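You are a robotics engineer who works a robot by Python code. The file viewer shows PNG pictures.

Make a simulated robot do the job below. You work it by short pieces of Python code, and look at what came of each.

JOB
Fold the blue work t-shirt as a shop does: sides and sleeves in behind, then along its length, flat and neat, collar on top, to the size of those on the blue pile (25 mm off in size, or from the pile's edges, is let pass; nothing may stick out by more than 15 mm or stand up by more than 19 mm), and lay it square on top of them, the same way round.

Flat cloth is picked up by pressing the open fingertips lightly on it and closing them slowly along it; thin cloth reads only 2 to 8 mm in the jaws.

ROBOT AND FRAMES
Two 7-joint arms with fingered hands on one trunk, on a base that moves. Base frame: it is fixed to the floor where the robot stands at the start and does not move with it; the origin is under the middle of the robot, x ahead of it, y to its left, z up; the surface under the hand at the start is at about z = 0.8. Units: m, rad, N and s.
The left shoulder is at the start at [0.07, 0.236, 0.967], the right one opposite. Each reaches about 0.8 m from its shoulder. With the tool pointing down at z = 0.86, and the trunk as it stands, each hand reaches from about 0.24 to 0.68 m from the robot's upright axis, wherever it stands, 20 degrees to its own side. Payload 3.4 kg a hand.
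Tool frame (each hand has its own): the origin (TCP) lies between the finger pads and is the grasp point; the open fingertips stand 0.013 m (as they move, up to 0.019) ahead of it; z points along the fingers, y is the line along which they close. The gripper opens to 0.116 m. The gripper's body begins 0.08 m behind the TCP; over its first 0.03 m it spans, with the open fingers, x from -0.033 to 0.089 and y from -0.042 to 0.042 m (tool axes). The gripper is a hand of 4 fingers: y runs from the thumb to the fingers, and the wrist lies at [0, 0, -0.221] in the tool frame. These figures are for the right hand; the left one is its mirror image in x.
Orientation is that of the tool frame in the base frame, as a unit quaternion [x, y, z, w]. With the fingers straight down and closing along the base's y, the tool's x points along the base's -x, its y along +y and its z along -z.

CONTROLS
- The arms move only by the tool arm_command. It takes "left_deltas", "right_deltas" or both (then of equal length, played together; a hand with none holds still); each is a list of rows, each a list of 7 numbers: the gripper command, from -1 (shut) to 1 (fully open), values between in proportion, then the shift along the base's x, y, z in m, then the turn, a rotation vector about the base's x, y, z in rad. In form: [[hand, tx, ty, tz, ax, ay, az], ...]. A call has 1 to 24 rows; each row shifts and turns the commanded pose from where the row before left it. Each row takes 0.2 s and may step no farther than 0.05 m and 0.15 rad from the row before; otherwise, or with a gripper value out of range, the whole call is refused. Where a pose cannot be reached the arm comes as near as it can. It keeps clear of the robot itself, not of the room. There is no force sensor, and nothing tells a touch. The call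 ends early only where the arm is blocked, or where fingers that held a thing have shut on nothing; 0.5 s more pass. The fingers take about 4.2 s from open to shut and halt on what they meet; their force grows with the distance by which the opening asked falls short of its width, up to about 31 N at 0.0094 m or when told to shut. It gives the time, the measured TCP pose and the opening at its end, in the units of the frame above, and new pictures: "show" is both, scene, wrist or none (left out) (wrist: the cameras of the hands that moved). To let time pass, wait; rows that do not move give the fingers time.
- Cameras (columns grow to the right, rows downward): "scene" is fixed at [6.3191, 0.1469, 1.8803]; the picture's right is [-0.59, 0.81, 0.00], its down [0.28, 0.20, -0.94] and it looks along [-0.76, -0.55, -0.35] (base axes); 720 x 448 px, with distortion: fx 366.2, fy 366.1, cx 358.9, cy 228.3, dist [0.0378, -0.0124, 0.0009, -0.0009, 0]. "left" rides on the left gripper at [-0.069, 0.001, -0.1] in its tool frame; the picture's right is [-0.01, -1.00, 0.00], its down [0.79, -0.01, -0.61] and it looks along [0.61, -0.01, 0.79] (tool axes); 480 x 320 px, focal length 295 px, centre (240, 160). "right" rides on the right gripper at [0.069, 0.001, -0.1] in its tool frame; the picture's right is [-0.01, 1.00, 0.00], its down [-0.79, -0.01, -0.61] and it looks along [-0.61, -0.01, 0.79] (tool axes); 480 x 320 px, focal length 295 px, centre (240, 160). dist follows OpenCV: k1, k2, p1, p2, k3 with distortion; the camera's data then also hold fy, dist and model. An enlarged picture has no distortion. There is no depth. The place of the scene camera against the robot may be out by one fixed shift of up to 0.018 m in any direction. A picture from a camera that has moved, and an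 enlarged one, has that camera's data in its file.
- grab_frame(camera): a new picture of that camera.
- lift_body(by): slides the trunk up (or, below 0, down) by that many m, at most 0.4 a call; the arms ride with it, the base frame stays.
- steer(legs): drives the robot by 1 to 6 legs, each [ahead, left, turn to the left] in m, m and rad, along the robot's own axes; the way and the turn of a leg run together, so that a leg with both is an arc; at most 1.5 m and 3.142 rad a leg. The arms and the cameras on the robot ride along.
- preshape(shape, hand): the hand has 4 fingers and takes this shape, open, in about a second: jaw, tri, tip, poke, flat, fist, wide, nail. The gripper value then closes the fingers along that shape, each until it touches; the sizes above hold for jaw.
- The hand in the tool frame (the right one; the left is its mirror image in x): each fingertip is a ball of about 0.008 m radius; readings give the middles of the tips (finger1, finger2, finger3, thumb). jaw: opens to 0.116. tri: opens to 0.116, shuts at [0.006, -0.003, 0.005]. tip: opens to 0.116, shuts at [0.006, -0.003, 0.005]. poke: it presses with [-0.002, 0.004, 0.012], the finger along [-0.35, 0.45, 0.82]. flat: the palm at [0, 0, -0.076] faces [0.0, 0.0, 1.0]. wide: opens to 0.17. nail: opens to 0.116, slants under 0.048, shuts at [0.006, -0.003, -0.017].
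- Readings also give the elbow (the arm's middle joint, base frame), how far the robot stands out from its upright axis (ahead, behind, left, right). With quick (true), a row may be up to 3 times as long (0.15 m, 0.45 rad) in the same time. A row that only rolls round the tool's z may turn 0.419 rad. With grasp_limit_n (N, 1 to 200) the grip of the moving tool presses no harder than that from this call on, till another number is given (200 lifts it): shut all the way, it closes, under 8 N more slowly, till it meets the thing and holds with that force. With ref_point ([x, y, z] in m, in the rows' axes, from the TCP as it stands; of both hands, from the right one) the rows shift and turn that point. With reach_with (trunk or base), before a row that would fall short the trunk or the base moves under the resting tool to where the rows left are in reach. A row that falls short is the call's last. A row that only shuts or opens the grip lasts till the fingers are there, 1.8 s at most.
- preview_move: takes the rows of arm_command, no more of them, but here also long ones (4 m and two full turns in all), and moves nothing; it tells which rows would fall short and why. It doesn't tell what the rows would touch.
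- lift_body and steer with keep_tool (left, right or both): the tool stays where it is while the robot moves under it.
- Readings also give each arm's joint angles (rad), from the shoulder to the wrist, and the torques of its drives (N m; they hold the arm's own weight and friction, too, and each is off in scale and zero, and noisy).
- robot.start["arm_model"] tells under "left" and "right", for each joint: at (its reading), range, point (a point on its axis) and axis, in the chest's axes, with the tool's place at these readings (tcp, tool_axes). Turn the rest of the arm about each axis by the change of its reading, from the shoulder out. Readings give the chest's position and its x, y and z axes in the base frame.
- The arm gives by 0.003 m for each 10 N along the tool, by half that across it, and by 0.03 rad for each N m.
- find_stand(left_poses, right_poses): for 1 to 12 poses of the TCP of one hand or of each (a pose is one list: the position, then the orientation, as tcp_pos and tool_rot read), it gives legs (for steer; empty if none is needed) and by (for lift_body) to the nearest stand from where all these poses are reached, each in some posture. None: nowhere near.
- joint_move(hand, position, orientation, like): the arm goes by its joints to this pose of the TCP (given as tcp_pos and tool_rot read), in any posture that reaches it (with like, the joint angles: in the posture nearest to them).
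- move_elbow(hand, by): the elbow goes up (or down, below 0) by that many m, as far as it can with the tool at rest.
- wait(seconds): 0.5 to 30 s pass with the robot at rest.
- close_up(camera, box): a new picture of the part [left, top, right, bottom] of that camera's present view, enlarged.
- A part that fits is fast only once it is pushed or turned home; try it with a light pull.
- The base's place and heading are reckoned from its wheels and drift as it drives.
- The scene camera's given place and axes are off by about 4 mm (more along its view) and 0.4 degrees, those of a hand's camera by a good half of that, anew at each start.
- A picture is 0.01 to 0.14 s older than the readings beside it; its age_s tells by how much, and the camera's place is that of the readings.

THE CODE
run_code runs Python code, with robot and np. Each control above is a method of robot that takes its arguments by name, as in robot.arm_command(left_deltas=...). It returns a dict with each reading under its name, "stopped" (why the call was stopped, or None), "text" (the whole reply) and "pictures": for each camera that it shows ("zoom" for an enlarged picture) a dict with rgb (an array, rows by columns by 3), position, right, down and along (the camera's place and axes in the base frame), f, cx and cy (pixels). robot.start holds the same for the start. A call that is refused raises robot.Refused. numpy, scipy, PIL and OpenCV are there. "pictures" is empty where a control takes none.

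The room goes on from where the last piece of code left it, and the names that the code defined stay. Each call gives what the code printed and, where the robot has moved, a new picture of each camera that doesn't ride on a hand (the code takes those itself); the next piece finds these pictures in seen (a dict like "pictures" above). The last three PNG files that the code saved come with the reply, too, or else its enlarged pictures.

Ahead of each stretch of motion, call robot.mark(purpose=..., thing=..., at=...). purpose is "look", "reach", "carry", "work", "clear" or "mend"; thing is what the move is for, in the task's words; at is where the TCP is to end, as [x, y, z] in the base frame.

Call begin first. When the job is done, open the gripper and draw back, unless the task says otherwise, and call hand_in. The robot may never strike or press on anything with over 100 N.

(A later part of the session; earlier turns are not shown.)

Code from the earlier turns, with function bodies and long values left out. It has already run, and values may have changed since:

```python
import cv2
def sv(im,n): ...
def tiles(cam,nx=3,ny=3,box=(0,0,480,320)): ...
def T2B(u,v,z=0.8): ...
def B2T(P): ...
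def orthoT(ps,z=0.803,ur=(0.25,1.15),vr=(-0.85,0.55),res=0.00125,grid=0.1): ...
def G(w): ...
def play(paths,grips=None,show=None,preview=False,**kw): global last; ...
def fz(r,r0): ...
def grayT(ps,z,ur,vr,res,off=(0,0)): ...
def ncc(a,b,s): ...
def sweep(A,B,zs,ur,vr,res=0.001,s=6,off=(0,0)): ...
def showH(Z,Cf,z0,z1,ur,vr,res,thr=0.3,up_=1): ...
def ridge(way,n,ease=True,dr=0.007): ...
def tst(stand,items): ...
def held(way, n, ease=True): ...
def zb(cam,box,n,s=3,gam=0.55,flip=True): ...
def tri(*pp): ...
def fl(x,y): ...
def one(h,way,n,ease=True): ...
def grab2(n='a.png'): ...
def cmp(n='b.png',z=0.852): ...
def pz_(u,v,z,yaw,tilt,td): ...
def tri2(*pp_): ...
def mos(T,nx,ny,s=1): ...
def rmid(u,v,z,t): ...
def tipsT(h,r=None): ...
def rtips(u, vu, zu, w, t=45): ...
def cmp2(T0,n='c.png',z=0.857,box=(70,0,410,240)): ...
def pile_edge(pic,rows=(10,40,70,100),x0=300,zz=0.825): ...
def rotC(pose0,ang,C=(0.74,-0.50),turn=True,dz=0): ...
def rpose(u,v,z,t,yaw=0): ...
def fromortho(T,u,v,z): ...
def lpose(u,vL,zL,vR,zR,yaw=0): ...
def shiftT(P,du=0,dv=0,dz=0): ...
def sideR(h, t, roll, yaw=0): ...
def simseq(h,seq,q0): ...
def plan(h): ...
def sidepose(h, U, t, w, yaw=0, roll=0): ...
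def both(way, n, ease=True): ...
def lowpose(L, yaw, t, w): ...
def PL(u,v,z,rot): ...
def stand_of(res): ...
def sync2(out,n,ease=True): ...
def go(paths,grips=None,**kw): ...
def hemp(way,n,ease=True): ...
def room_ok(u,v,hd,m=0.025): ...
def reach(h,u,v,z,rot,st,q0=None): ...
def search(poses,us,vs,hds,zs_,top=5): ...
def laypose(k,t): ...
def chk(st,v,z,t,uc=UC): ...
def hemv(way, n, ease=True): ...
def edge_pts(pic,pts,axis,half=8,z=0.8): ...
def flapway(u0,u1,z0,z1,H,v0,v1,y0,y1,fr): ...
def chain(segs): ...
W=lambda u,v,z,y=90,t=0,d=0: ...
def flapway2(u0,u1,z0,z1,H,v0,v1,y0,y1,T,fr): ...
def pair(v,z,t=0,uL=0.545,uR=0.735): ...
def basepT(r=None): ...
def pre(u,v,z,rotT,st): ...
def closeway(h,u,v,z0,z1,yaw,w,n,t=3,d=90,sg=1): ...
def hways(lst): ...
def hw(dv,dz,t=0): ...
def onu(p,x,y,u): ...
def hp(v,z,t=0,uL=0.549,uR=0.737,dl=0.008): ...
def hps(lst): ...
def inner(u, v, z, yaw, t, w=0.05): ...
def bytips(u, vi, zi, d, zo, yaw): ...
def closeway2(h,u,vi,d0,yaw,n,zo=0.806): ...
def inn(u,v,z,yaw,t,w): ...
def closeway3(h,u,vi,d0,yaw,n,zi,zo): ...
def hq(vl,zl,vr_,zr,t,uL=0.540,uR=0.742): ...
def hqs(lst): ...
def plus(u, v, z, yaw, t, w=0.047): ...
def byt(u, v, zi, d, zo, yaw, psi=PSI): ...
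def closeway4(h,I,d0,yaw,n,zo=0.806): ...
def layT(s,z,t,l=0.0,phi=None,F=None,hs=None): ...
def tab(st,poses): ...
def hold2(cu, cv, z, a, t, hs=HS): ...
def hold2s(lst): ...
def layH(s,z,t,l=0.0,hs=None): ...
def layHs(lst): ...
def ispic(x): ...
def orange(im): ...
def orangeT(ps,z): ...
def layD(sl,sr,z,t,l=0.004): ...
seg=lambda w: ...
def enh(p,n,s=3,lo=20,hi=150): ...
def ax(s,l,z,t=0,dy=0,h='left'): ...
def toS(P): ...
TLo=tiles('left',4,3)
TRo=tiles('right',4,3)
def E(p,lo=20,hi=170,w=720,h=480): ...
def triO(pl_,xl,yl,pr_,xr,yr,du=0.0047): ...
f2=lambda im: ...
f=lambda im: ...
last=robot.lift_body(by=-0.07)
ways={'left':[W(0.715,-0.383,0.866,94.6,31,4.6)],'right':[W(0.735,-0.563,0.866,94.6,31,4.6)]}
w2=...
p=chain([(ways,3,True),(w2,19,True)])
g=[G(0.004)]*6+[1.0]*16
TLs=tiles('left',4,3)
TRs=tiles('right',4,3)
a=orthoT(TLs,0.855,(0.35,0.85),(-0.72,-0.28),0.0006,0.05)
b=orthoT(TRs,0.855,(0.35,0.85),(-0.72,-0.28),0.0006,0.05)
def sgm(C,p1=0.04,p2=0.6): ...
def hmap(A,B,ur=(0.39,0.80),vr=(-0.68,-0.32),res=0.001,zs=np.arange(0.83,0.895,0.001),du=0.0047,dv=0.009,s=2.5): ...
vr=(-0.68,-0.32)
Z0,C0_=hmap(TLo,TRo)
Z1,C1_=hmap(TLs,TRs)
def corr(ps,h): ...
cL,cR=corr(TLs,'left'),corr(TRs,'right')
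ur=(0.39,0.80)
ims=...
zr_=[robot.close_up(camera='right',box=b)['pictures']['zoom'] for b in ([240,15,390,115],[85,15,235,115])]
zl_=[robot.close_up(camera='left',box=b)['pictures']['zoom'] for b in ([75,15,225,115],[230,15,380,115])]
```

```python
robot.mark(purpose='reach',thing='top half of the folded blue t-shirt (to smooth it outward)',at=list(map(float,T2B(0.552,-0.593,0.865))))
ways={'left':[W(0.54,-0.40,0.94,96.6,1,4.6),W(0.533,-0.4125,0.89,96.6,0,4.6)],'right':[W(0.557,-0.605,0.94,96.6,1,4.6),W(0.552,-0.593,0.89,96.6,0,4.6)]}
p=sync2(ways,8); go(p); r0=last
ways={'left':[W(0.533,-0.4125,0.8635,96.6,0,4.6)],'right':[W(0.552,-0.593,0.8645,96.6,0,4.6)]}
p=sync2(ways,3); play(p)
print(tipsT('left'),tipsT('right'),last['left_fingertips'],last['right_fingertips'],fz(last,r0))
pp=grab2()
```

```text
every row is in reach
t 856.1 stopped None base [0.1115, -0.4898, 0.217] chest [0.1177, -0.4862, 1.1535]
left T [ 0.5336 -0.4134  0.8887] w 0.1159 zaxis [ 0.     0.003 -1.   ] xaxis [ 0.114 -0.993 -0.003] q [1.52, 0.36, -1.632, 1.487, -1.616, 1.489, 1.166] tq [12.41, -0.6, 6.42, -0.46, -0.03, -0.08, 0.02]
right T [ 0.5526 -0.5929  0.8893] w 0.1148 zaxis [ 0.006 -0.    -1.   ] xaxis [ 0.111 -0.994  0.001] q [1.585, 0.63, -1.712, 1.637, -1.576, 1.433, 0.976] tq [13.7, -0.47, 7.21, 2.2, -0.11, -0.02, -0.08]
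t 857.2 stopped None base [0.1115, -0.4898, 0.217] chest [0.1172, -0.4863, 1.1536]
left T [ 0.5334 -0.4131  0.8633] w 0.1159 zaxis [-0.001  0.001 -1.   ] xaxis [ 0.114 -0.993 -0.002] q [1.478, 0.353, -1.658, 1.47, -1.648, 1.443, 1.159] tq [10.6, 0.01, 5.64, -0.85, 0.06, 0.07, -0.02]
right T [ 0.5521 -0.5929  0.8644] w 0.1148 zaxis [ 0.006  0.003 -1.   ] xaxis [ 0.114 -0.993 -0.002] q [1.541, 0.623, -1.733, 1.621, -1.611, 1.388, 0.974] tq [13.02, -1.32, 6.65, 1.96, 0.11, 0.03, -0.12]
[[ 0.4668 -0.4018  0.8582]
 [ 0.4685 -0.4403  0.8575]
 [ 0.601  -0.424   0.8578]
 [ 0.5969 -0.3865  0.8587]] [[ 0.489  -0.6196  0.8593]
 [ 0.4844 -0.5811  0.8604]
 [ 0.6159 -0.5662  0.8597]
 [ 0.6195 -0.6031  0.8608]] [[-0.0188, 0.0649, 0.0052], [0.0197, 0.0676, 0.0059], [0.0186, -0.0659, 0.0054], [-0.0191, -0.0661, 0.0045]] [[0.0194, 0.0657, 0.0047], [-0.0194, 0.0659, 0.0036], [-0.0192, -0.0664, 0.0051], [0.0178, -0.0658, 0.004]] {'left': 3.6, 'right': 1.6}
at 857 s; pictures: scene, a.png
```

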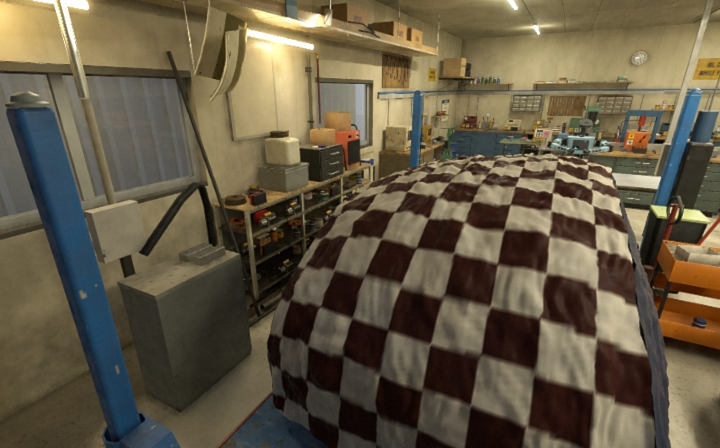

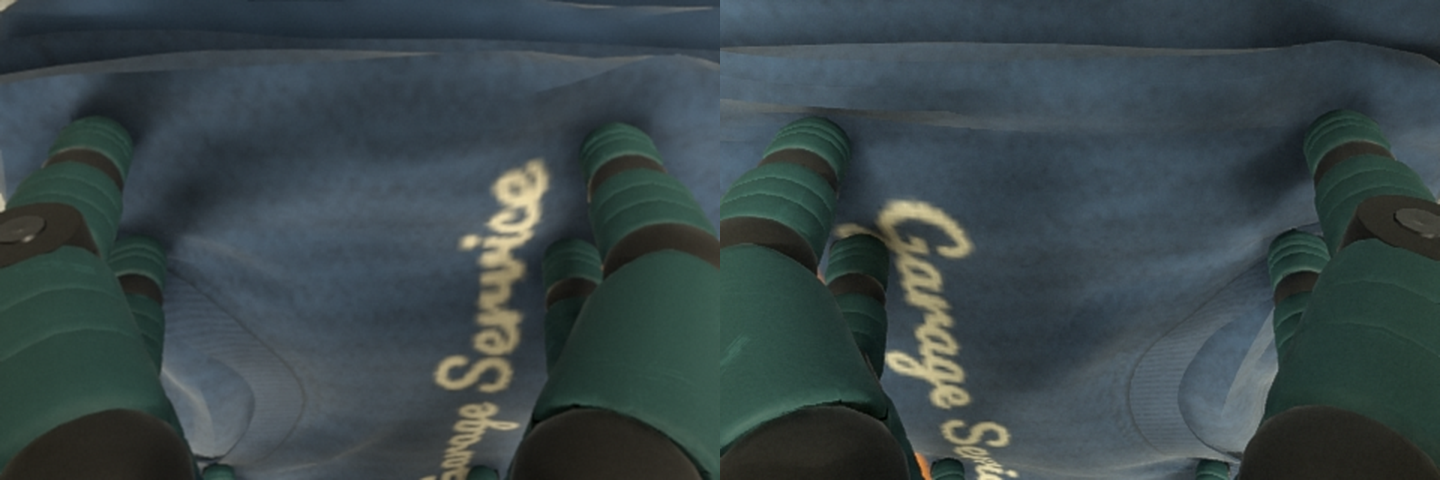

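```python
TLt=tiles('left'); TRt=tiles('right')
robot.mark(purpose='work',thing='top half of the folded blue t-shirt (smooth it outward)',at=list(map(float,T2B(0.554,-0.609,0.8625))))
ways={'left':[W(0.5325,-0.405,0.862,91.6,0,4.6)],'right':[W(0.554,-0.609,0.8625,96.2,0,4.6)]}
p=sync2(ways,6); go(p)
print(tipsT('left'),tipsT('right'),fz(last,r0))
pp=grab2()
TLu=tiles('left'); TRu=tiles('right')
ur=(0.42,0.68)
a=np.hstack([orthoT(corr(x,'left'),0.855,ur,(-0.49,-0.33),0.0004,0.02) for x in (TLt,TLu)])
b=np.hstack([orthoT(corr(x,'right'),0.855,ur,(-0.68,-0.52),0.0004,0.02) for x in (TRt,TRu)])
sv(f(np.hstack([a,b])),'b.png')
```

```text
every row is in reach
t 860.9 stopped None base [0.1115, -0.4898, 0.217] chest [0.1169, -0.4862, 1.1506]
left T [ 0.5328 -0.4056  0.8616] w 0.1156 zaxis [-0.002 -0.004 -1.   ] xaxis [ 0.033 -0.999  0.004] q [1.48, 0.379, -1.656, 1.487, -1.644, 1.442, 1.066] tq [11.25, 0.54, 5.06, -0.38, -0.08, 0.39, -0.08]
right T [ 0.5542 -0.6088  0.8625] w 0.1156 zaxis [ 0.004  0.004 -1.   ] xaxis [ 0.107 -0.994 -0.004] q [1.571, 0.663, -1.766, 1.634, -1.59, 1.368, 0.949] tq [12.51, 0.64, 6.11, 1.28, -0.27, 0.53, -0.11]
[[ 0.4673 -0.389   0.8564]
 [ 0.4686 -0.4265  0.8571]
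 [ 0.6007 -0.4224  0.8588]
 [ 0.5988 -0.3858  0.8576]] [[ 0.4909 -0.6351  0.8574]
 [ 0.4867 -0.5973  0.857 ]
 [ 0.6177 -0.5827  0.8593]
 [ 0.6218 -0.6203  0.8577]] {'left': 3.3, 'right': 3.0}
at 861 s; pictures: scene, a.png, b.png
```

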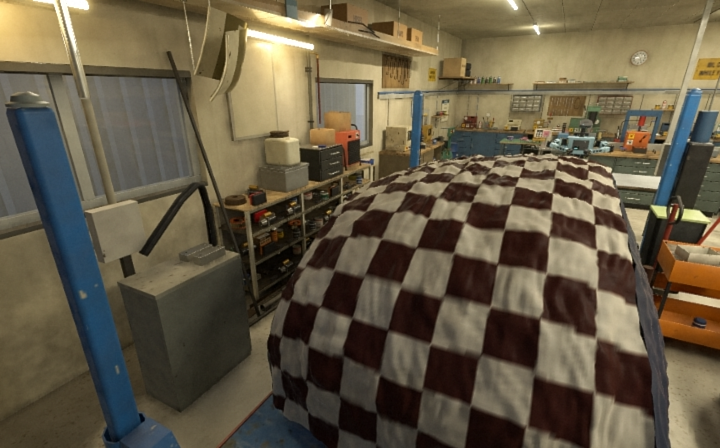

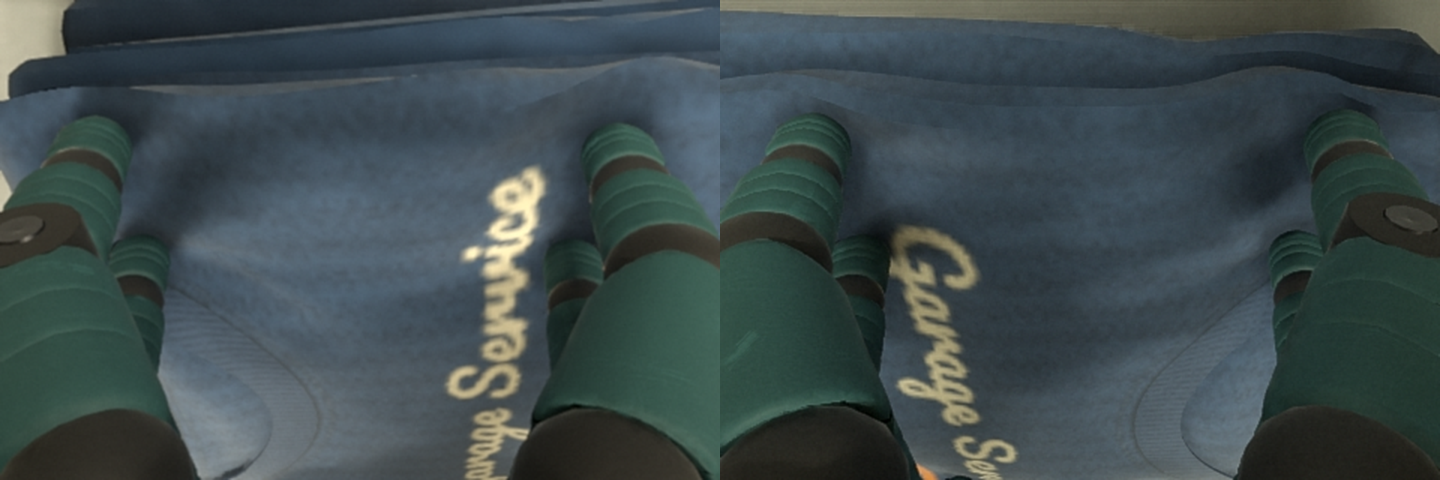

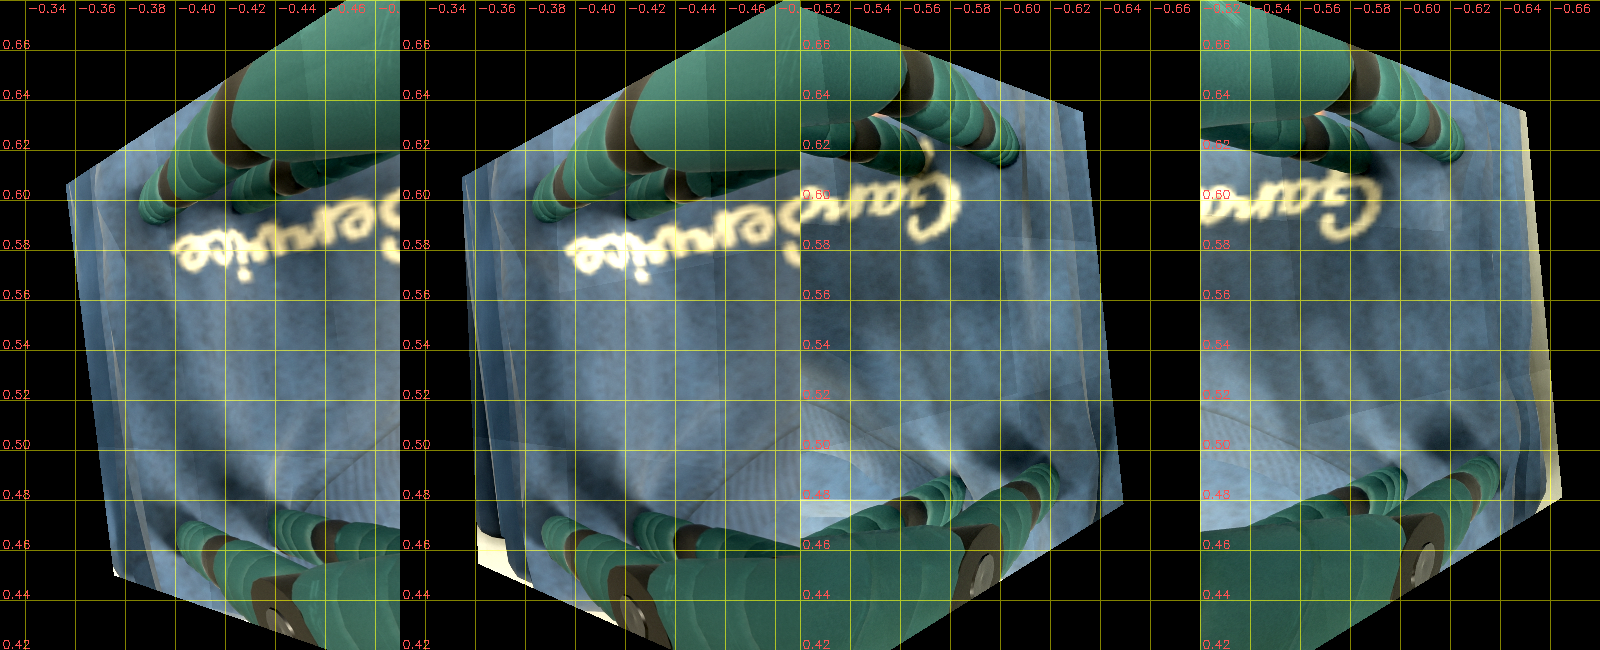

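```python
ways={'left':[W(0.5325,-0.408,0.862,89.2,0,4.6)],'right':[W(0.5545,-0.6155,0.862,95.2,0,4.6)]}
w2={'left':[W(0.5325,-0.407,0.90,89.5,0,4.6),W(0.55,-0.345,1.06,96,3,4.6)],
    'right':[W(0.5545,-0.617,0.90,95.5,0,4.6),W(0.575,-0.665,1.06,96,3,4.6)]}
p=chain([(ways,3,True),(w2,9,True)])
go(p)
pp=grab2()
TLv=tiles('left',4,3); TRv=tiles('right',4,3)
cL,cR=corr(TLv,'left'),corr(TRv,'right')
a=orthoT(cL,0.86,(0.35,0.85),(-0.72,-0.28),0.0006,0.05); b=orthoT(cR,0.86,(0.35,0.85),(-0.72,-0.28),0.0006,0.05)
sv(f(np.hstack([a,b])),'b.png')
ur=(0.39,0.80)
ims=[orthoT(cL,0.85,ur,(-0.43,-0.31),0.0004,0.02),orthoT(cR,0.867,ur,(-0.43,-0.31),0.0004,0.02),orthoT(cL,0.867,ur,(-0.69,-0.57),0.0004,0.02),orthoT(cR,0.85,ur,(-0.69,-0.57),0.0004,0.02)]
sv(f(np.hstack(ims)),'c.png')
```

```text
every row is in reach
t 864.4 stopped None base [0.1115, -0.4898, 0.217] chest [0.1176, -0.4862, 1.1556]
left T [ 0.5511 -0.3456  1.0593] w 0.1156 zaxis [ 0.055  0.    -0.998] xaxis [ 0.101 -0.995  0.005] q [1.778, 0.508, -1.464, 1.478, -1.454, 1.758, 1.009] tq [12.5, 0.25, 6.23, -0.87, 0.03, -0.05, 0.03]
right T [ 0.5755 -0.6653  1.0591] w 0.1145 zaxis [ 0.057  0.005 -0.998] xaxis [ 0.103 -0.995  0.001] q [1.859, 0.778, -1.573, 1.581, -1.407, 1.728, 0.792] tq [13.8, -1.23, 7.05, 1.1, -0.07, 0.03, -0.07]
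at 864 s; pictures: scene, a.png, b.png, c.png
```

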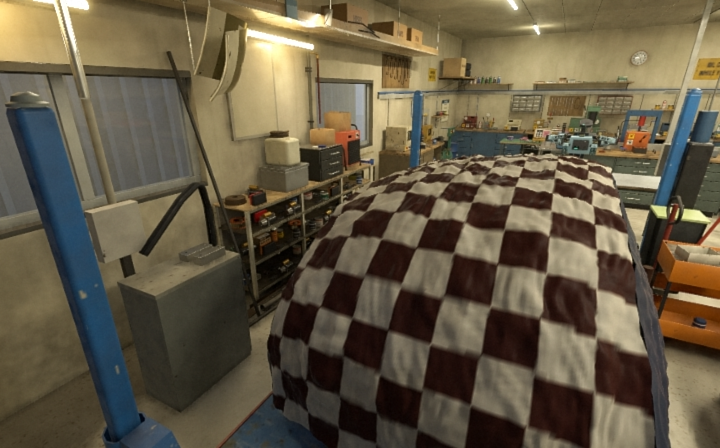

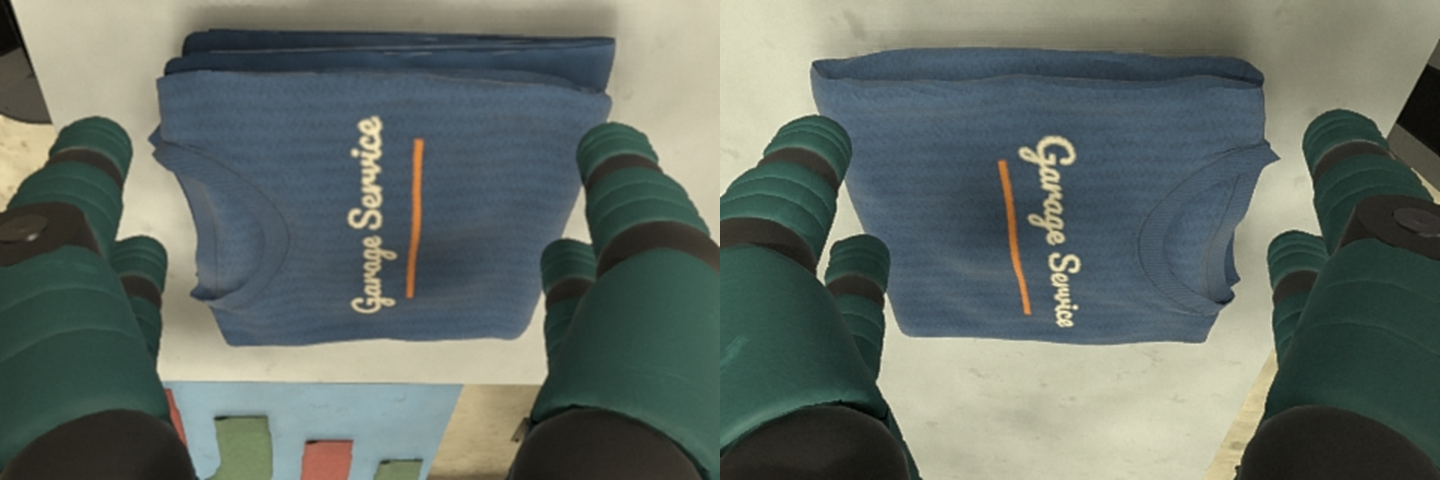

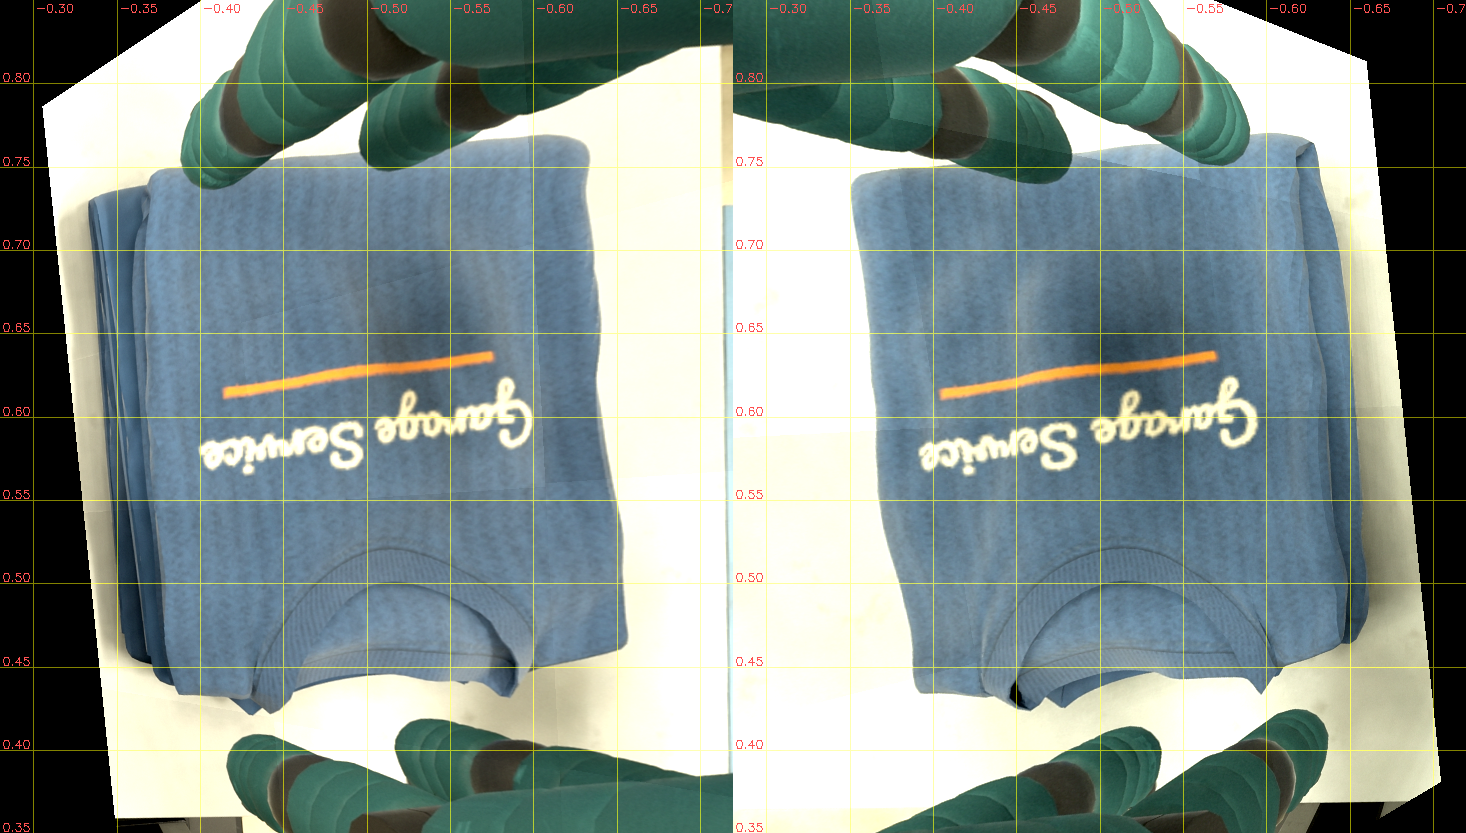

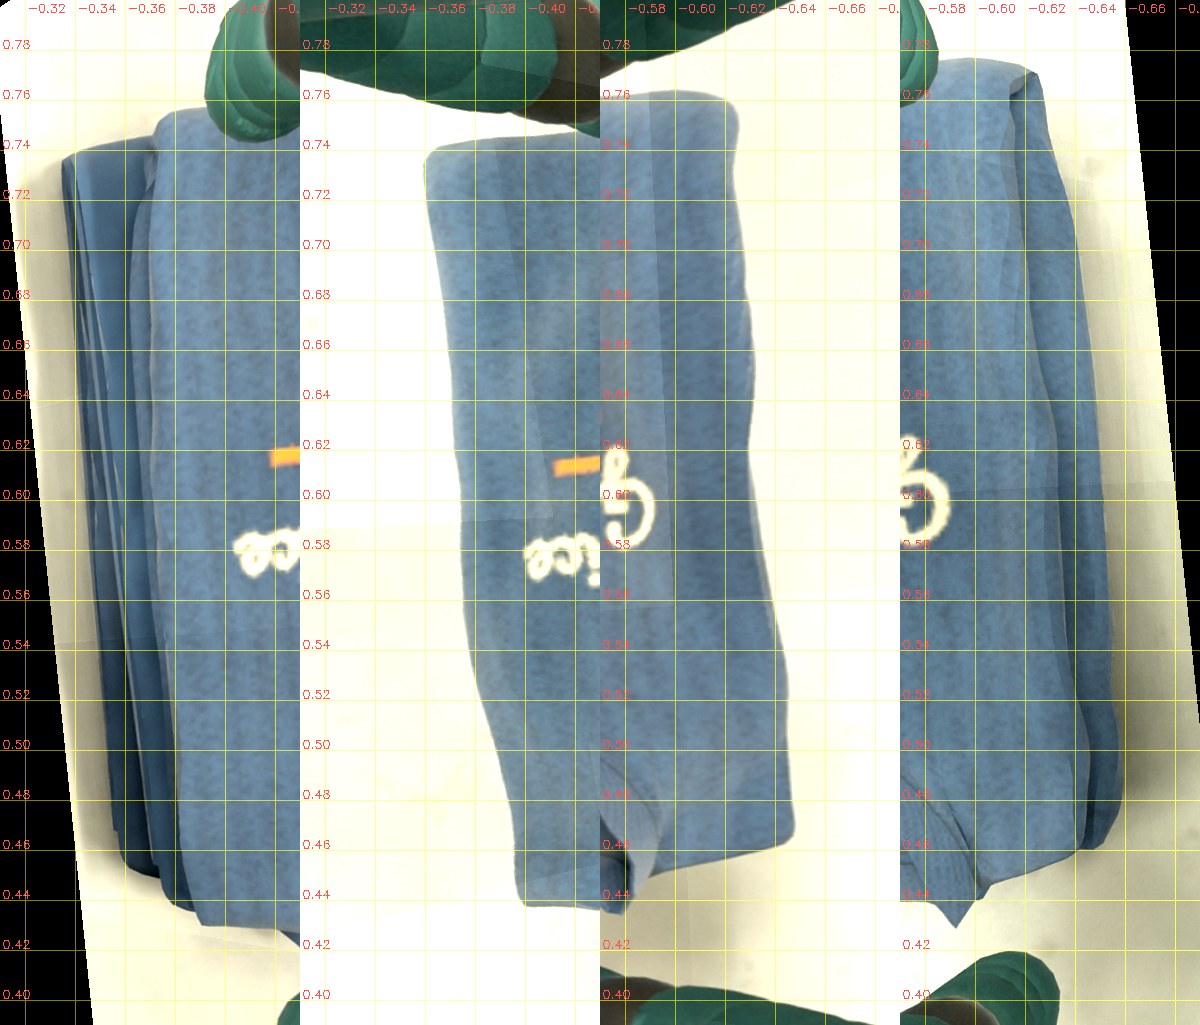

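```python
robot.mark(purpose='reach',thing='far end of the folded blue t-shirt (to smooth it outward)',at=list(map(float,T2B(0.70,-0.586,0.867))))
ways={'left':[W(0.665,-0.385,0.98,96,24,4.6),W(0.713,-0.404,0.915,96,31,4.6),W(0.716,-0.404,0.893,96,31,4.6)],
      'right':[W(0.665,-0.615,0.98,96,24,4.6),W(0.697,-0.586,0.915,96,31,4.6),W(0.70,-0.586,0.893,96,31,4.6)]}
p=sync2(ways,20)
go(p,{'left':G(0.004),'right':G(0.004)}); r0=last
ways={'left':[W(0.716,-0.404,0.8675,96,31,4.6)],'right':[W(0.70,-0.586,0.8675,96,31,4.6)]}
p=sync2(ways,3); play(p)
print(tipsT('left'),tipsT('right'),fz(last,r0))
TLw=tiles('left'); TRw=tiles('right')
robot.mark(purpose='work',thing='far end of the folded blue t-shirt (smooth it outward)',at=list(map(float,T2B(0.701,-0.598,0.8665))))
ways={'left':[W(0.715,-0.391,0.866,96,31,4.6)],'right':[W(0.701,-0.598,0.8665,96,31,4.6)]}
p=sync2(ways,5); go(p)
print(tipsT('left'),tipsT('right'),fz(last,r0))
pp=grab2()
TLx=tiles('left'); TRx=tiles('right')
ur=(0.60,0.80)
a=np.hstack([orthoT(corr(x,'left'),0.85,ur,(-0.47,-0.31),0.0004,0.02) for x in (TLw,TLx)])
b=np.hstack([orthoT(corr(x,'right'),0.85,ur,(-0.68,-0.52),0.0004,0.02) for x in (TRw,TRx)])
sv(f(np.hstack([a,b])),'b.png')
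```

```text
every row is in reach
t 869.0 stopped None base [0.1115, -0.4898, 0.217] chest [0.1181, -0.4862, 1.1527]
left T [ 0.7172 -0.4042  0.8912] w 0.0043 zaxis [ 0.512  0.042 -0.858] xaxis [ 0.102 -0.995  0.013] q [1.508, 0.148, -1.716, 1.012, -2.004, 1.082, 1.042] tq [13.94, -0.16, 5.46, -1.03, -0.31, -0.3, 0.03]
right T [ 0.7002 -0.5863  0.8923] w 0.004 zaxis [ 0.516  0.042 -0.856] xaxis [ 0.097 -0.995  0.01 ] q [1.566, 0.546, -1.777, 1.442, -2.035, 1.052, 1.051] tq [15.04, -0.74, 7.06, 1.78, -0.58, -0.31, -0.09]
t 870.2 stopped None base [0.1115, -0.4898, 0.217] chest [0.1174, -0.4863, 1.1528]
left T [ 0.7165 -0.4046  0.8668] w 0.004 zaxis [ 0.513  0.043 -0.857] xaxis [ 0.103 -0.995  0.011] q [1.466, 0.131, -1.733, 0.979, -2.03, 1.04, 1.052] tq [12.85, -1.21, 4.98, -0.82, -0.01, -0.14, -0.08]
right T [ 0.7002 -0.5858  0.8671] w 0.004 zaxis [ 0.518  0.042 -0.854] xaxis [ 0.099 -0.995  0.011] q [1.518, 0.531, -1.792, 1.41, -2.073, 1.011, 1.07] tq [14.33, -1.22, 6.68, 1.33, -0.24, -0.21, -0.15]
[[ 0.7092 -0.3861  0.8592]
 [ 0.7138 -0.4238  0.858 ]
 [ 0.7292 -0.4226  0.8675]
 [ 0.7248 -0.3846  0.8686]] [[ 0.696  -0.6059  0.8575]
 [ 0.6929 -0.568   0.8582]
 [ 0.7105 -0.5658  0.8679]
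 [ 0.7136 -0.6034  0.868 ]] {'left': 1.8, 'right': 1.1}
every row is in reach
t 871.7 stopped None base [0.1115, -0.4898, 0.217] chest [0.1173, -0.4865, 1.1528]
left T [ 0.7155 -0.3924  0.8661] w 0.0043 zaxis [ 0.513  0.04  -0.857] xaxis [ 0.101 -0.995  0.014] q [1.468, 0.175, -1.733, 1.018, -2.032, 1.033, 1.051] tq [13.32, 1.86, 4.06, -1.21, -0.28, 0.43, -0.02]
right T [ 0.7008 -0.5978  0.8663] w 0.0036 zaxis [ 0.517  0.043 -0.855] xaxis [ 0.096 -0.995  0.009] q [1.517, 0.562, -1.791, 1.424, -2.072, 1.0, 1.052] tq [14.6, 0.65, 6.11, 1.47, -0.42, 0.37, -0.14]
[[ 0.7076 -0.3738  0.8574]
 [ 0.7113 -0.4129  0.8569]
 [ 0.7282 -0.4104  0.8668]
 [ 0.7238 -0.3723  0.8678]] [[ 0.6966 -0.6177  0.8567]
 [ 0.6937 -0.579   0.856 ]
 [ 0.7112 -0.5778  0.8671]
 [ 0.7142 -0.6153  0.8671]] {'left': 1.8, 'right': 1.3}
at 872 s; pictures: scene, a.png, b.png
```

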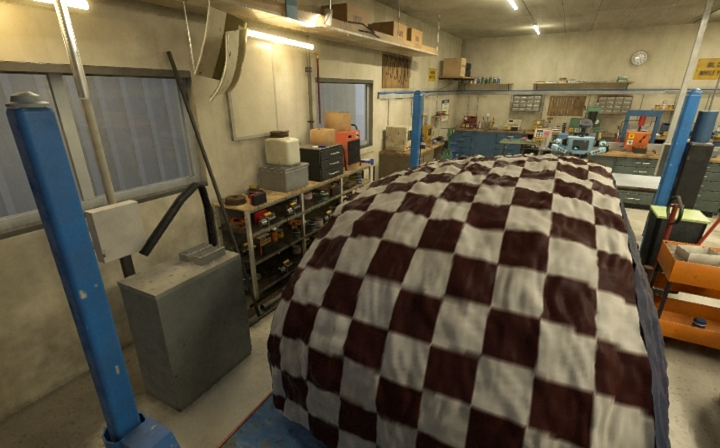

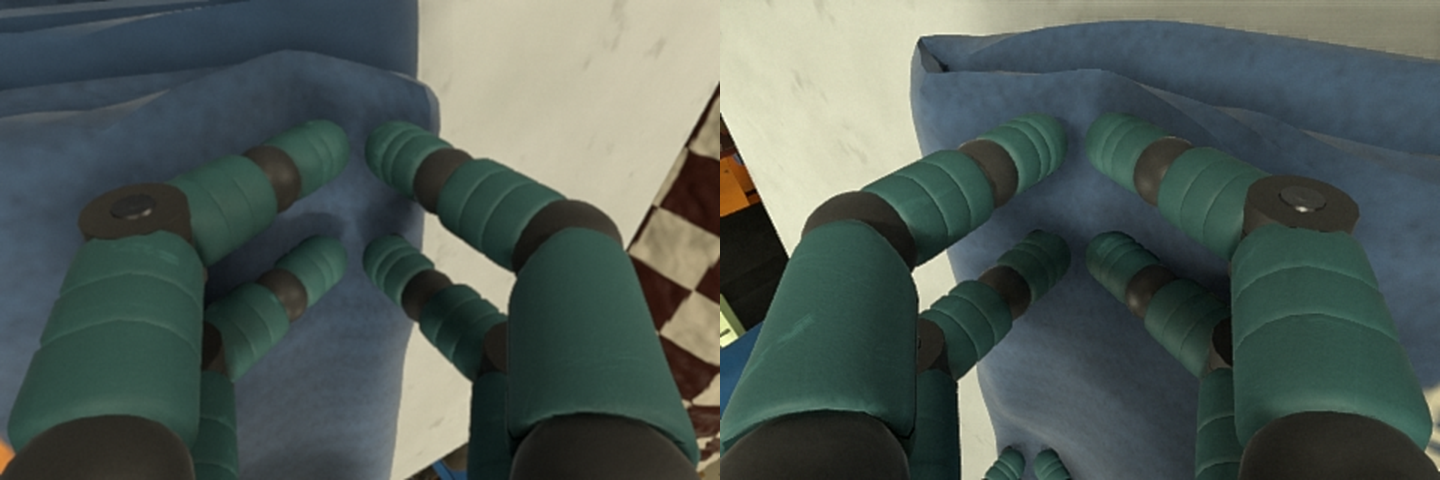

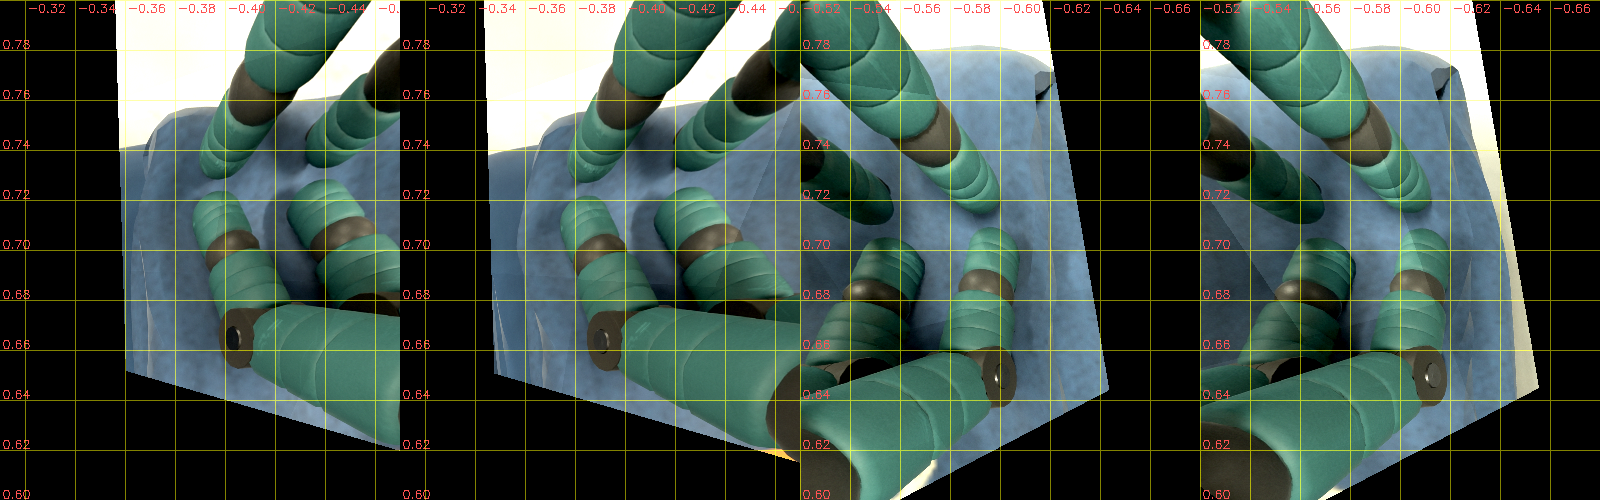

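```python
ways={'left':[W(0.715,-0.3915,0.871,96,31,4.6)],'right':[W(0.701,-0.606,0.866,96,31,4.6)]}
p=sync2(ways,3); go(p)
w2={'left':[W(0.712,-0.39,0.91,96,30,4.6),W(0.66,-0.355,1.03,96,20,4.6),W(0.565,-0.33,1.11,96.5,6,4.6)],
    'right':[W(0.699,-0.607,0.91,96,30,4.6),W(0.665,-0.635,1.03,96,20,4.6),W(0.595,-0.675,1.11,96.5,6,4.6)]}
p=sync2(w2,20)
robot.mark(purpose='clear',thing='folded blue work t-shirt on the pile',at=list(map(float,p['right'][-1][0])))
g=[G(0.004)]*3+[1.0]*17
go(p,{'left':g,'right':g})
pp=grab2()
TLy=tiles('left',4,3); TRy=tiles('right',4,3)
cL,cR=corr(TLy,'left'),corr(TRy,'right')
a=orthoT(cL,0.86,(0.35,0.85),(-0.72,-0.28),0.0006,0.05); b=orthoT(cR,0.86,(0.35,0.85),(-0.72,-0.28),0.0006,0.05)
sv(f(np.hstack([a,b])),'b.png')
ur=(0.39,0.80)
ims=[orthoT(cL,0.85,ur,(-0.43,-0.31),0.0004,0.02),orthoT(cR,0.867,ur,(-0.43,-0.31),0.0004,0.02),orthoT(cL,0.867,ur,(-0.69,-0.57),0.0004,0.02),orthoT(cR,0.85,ur,(-0.69,-0.57),0.0004,0.02)]
sv(f(np.hstack(ims)),'c.png')
```

```text
every row is in reach
t 874.9 stopped None base [0.1115, -0.4898, 0.217] chest [0.1176, -0.4862, 1.1527]
left T [ 0.7155 -0.392   0.8696] w 0.0043 zaxis [ 0.512  0.042 -0.858] xaxis [ 0.102 -0.995  0.013] q [1.473, 0.176, -1.73, 1.025, -2.028, 1.042, 1.049] tq [14.24, 0.53, 4.79, -0.89, -0.24, 0.06, -0.02]
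right T [ 0.701  -0.6052  0.866 ] w 0.0043 zaxis [ 0.517  0.043 -0.855] xaxis [ 0.097 -0.995  0.009] q [1.517, 0.585, -1.791, 1.436, -2.072, 0.995, 1.042] tq [14.29, 0.63, 5.97, 1.43, -0.36, 0.26, -0.21]
every row is in reach
t 879.4 stopped None base [0.1115, -0.4898, 0.217] chest [0.1175, -0.4862, 1.1543]
left T [ 0.5659 -0.3304  1.1086] w 0.1152 zaxis [ 0.107  0.007 -0.994] xaxis [ 0.111 -0.994  0.005] q [1.861, 0.492, -1.433, 1.379, -1.452, 1.815, 0.944] tq [12.76, -0.48, 6.22, -1.86, 0.08, 0.07, -0.02]
right T [ 0.5958 -0.675   1.1088] w 0.1159 zaxis [ 0.11   0.01  -0.994] xaxis [ 0.109 -0.994  0.002] q [1.93, 0.737, -1.536, 1.45, -1.41, 1.789, 0.71] tq [14.28, -2.35, 6.93, 0.57, 0.01, 0.07, -0.16]
at 879 s; pictures: scene, a.png, b.png, c.png
```

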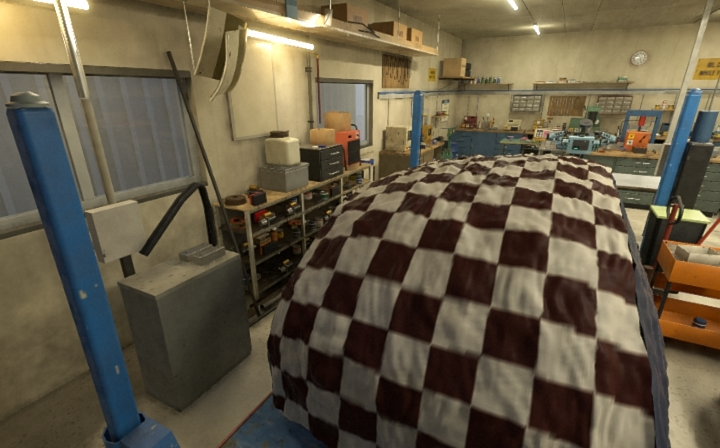

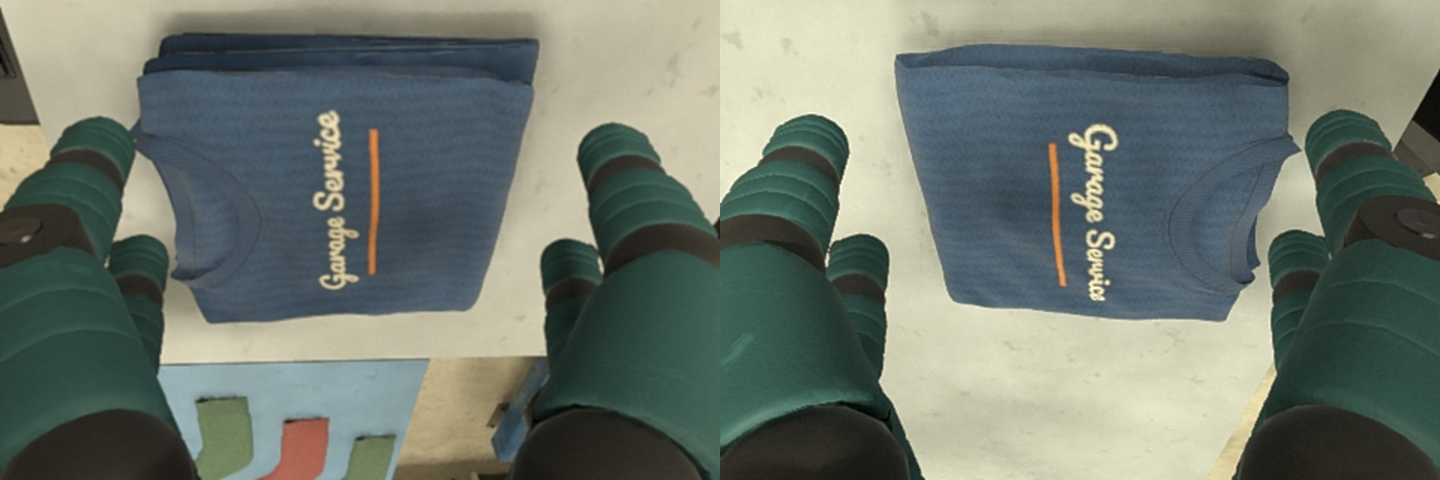

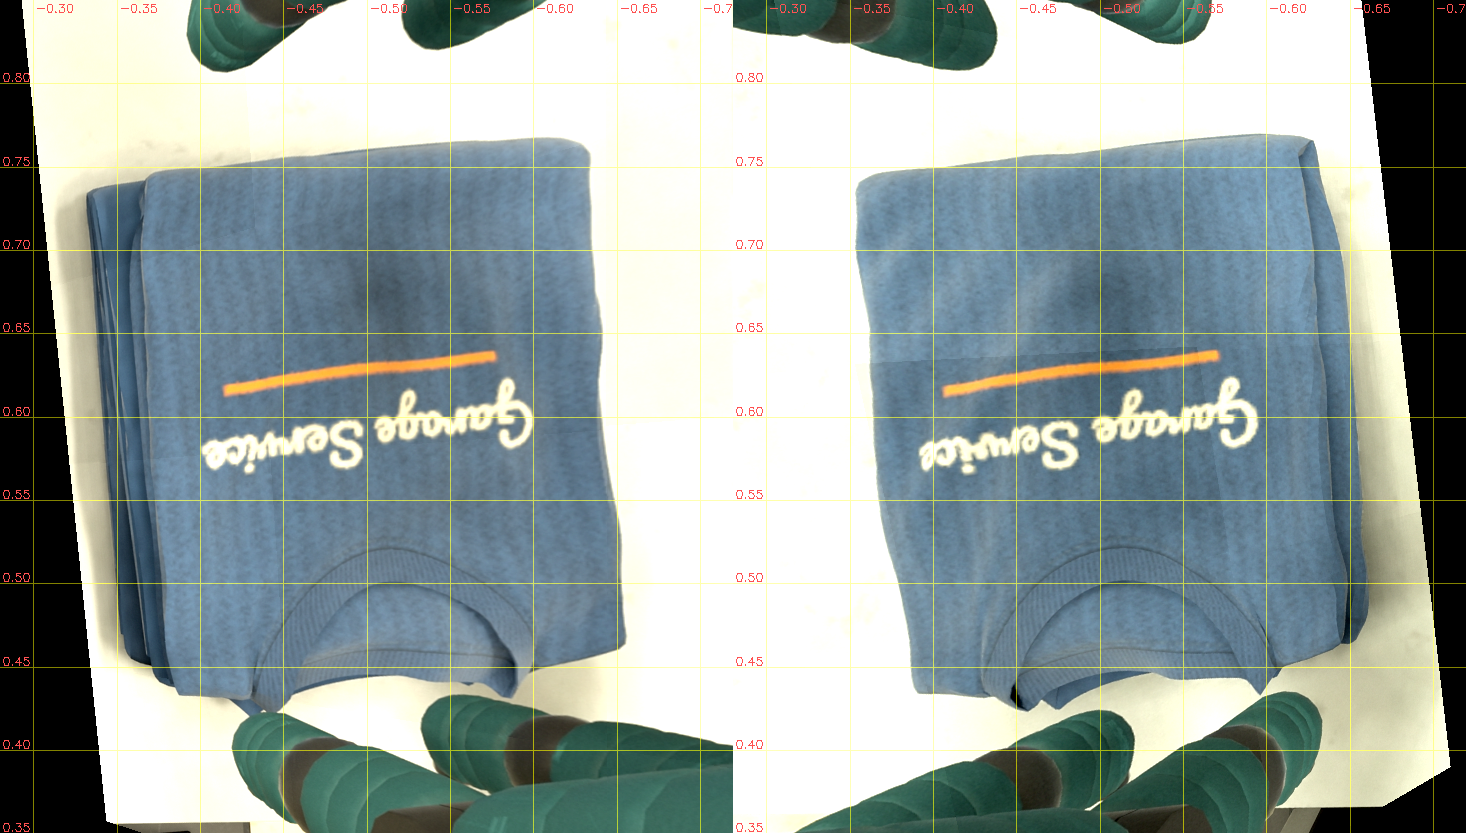

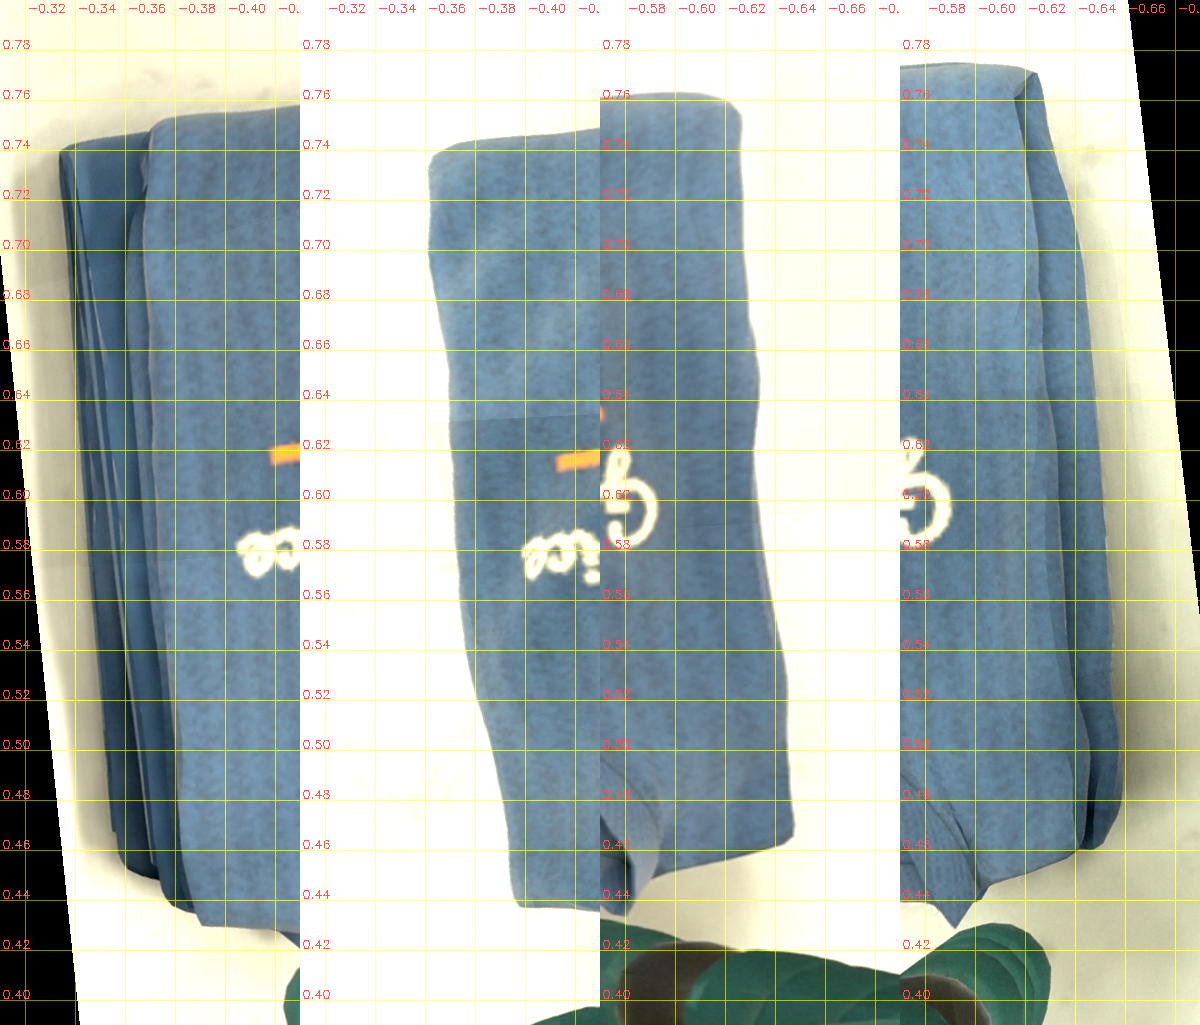

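```python
cands=[]
for k in list(globals().keys()):
    x=globals()[k]; ps=None
    try:
        if ispic(x): ps=[x]
        elif isinstance(x,(list,tuple)) and len(x) and ispic(x[0]): ps=list(x)
    except Exception as e: pass
    if ps and ps[0]['position'][0]<3 and ps[0]['position'][2]>1.05:
        im=orthoT(ps,0.835,(0.38,0.8),(-0.68,-0.32),0.004,0)
        r,g,b=[im[...,i].astype(int) for i in range(3)]
        blue=((b-r>12)&(b>=g)).mean(); og=orange(im).sum()
        if blue>0.4 and og==0: cands.append(k); print(k,len(ps),B2T(ps[0]['position']).round(3),round(blue,2))
ur=(0.39,0.80); vr=(-0.68,-0.32)
Z2,C2_=hmap(TLy,TRy)
sv(showH(Z2,C2_,0.845,0.89,ur,vr,0.001,0.25,2),'a.png')
sv(np.hstack([orthoT(globals()[k],0.835,(0.36,0.82),(-0.70,-0.30),0.0012,0.05) for k in cands[:5]]),'b.png')
```

```text
Traceback (most recent call last):
  File "code339", line 16, in <module>
    sv(np.hstack([orthoT(globals()[k],0.835,(0.36,0.82),(-0.70,-0.30),0.0012,0.05) for k in cands[:5]]),'b.png')
       ~~~~~~~~~^^^^^^^^^^^^^^^^^^^^^^^^^^^^^^^^^^^^^^^^^^^^^^^^^^^^^^^^^^^^^^^^^^^^^^^^^^^^^^^^^^^^^^^
ValueError: need at least one array to concatenate
at 879 s; pictures: a.png
```

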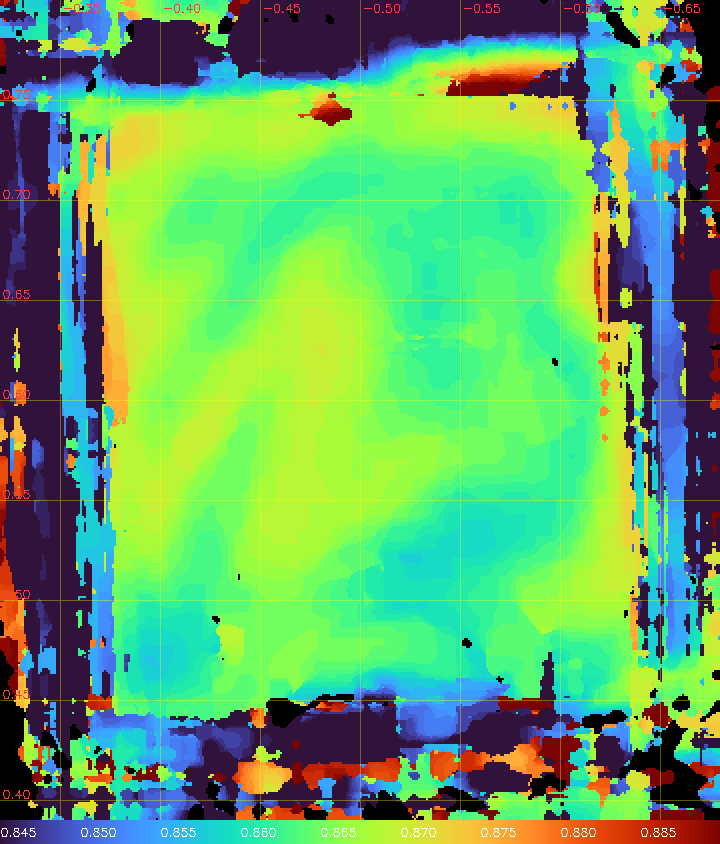

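```python
ks=['TB1','TB2','TA8','TB8','TA9','TB9']
ims=[f(orthoT(globals()[k],0.833,(0.36,0.80),(-0.68,-0.30),0.0008,0.05)) for k in ks]
sv(np.vstack([np.hstack(ims[:3]),np.hstack(ims[3:])]),'b.png')
for k in ks: print(k,B2T(globals()[k][0]['position']).round(3))
```

```text
TB1 [ 0.589 -0.459  1.561]
TB2 [ 0.772 -0.331  1.442]
TA8 [ 0.397 -0.339  1.309]
TB8 [ 0.397 -0.639  1.309]
TA9 [ 0.583 -0.265  1.2  ]
TB9 [ 0.585 -0.715  1.2  ]
at 879 s; pictures: b.png
```

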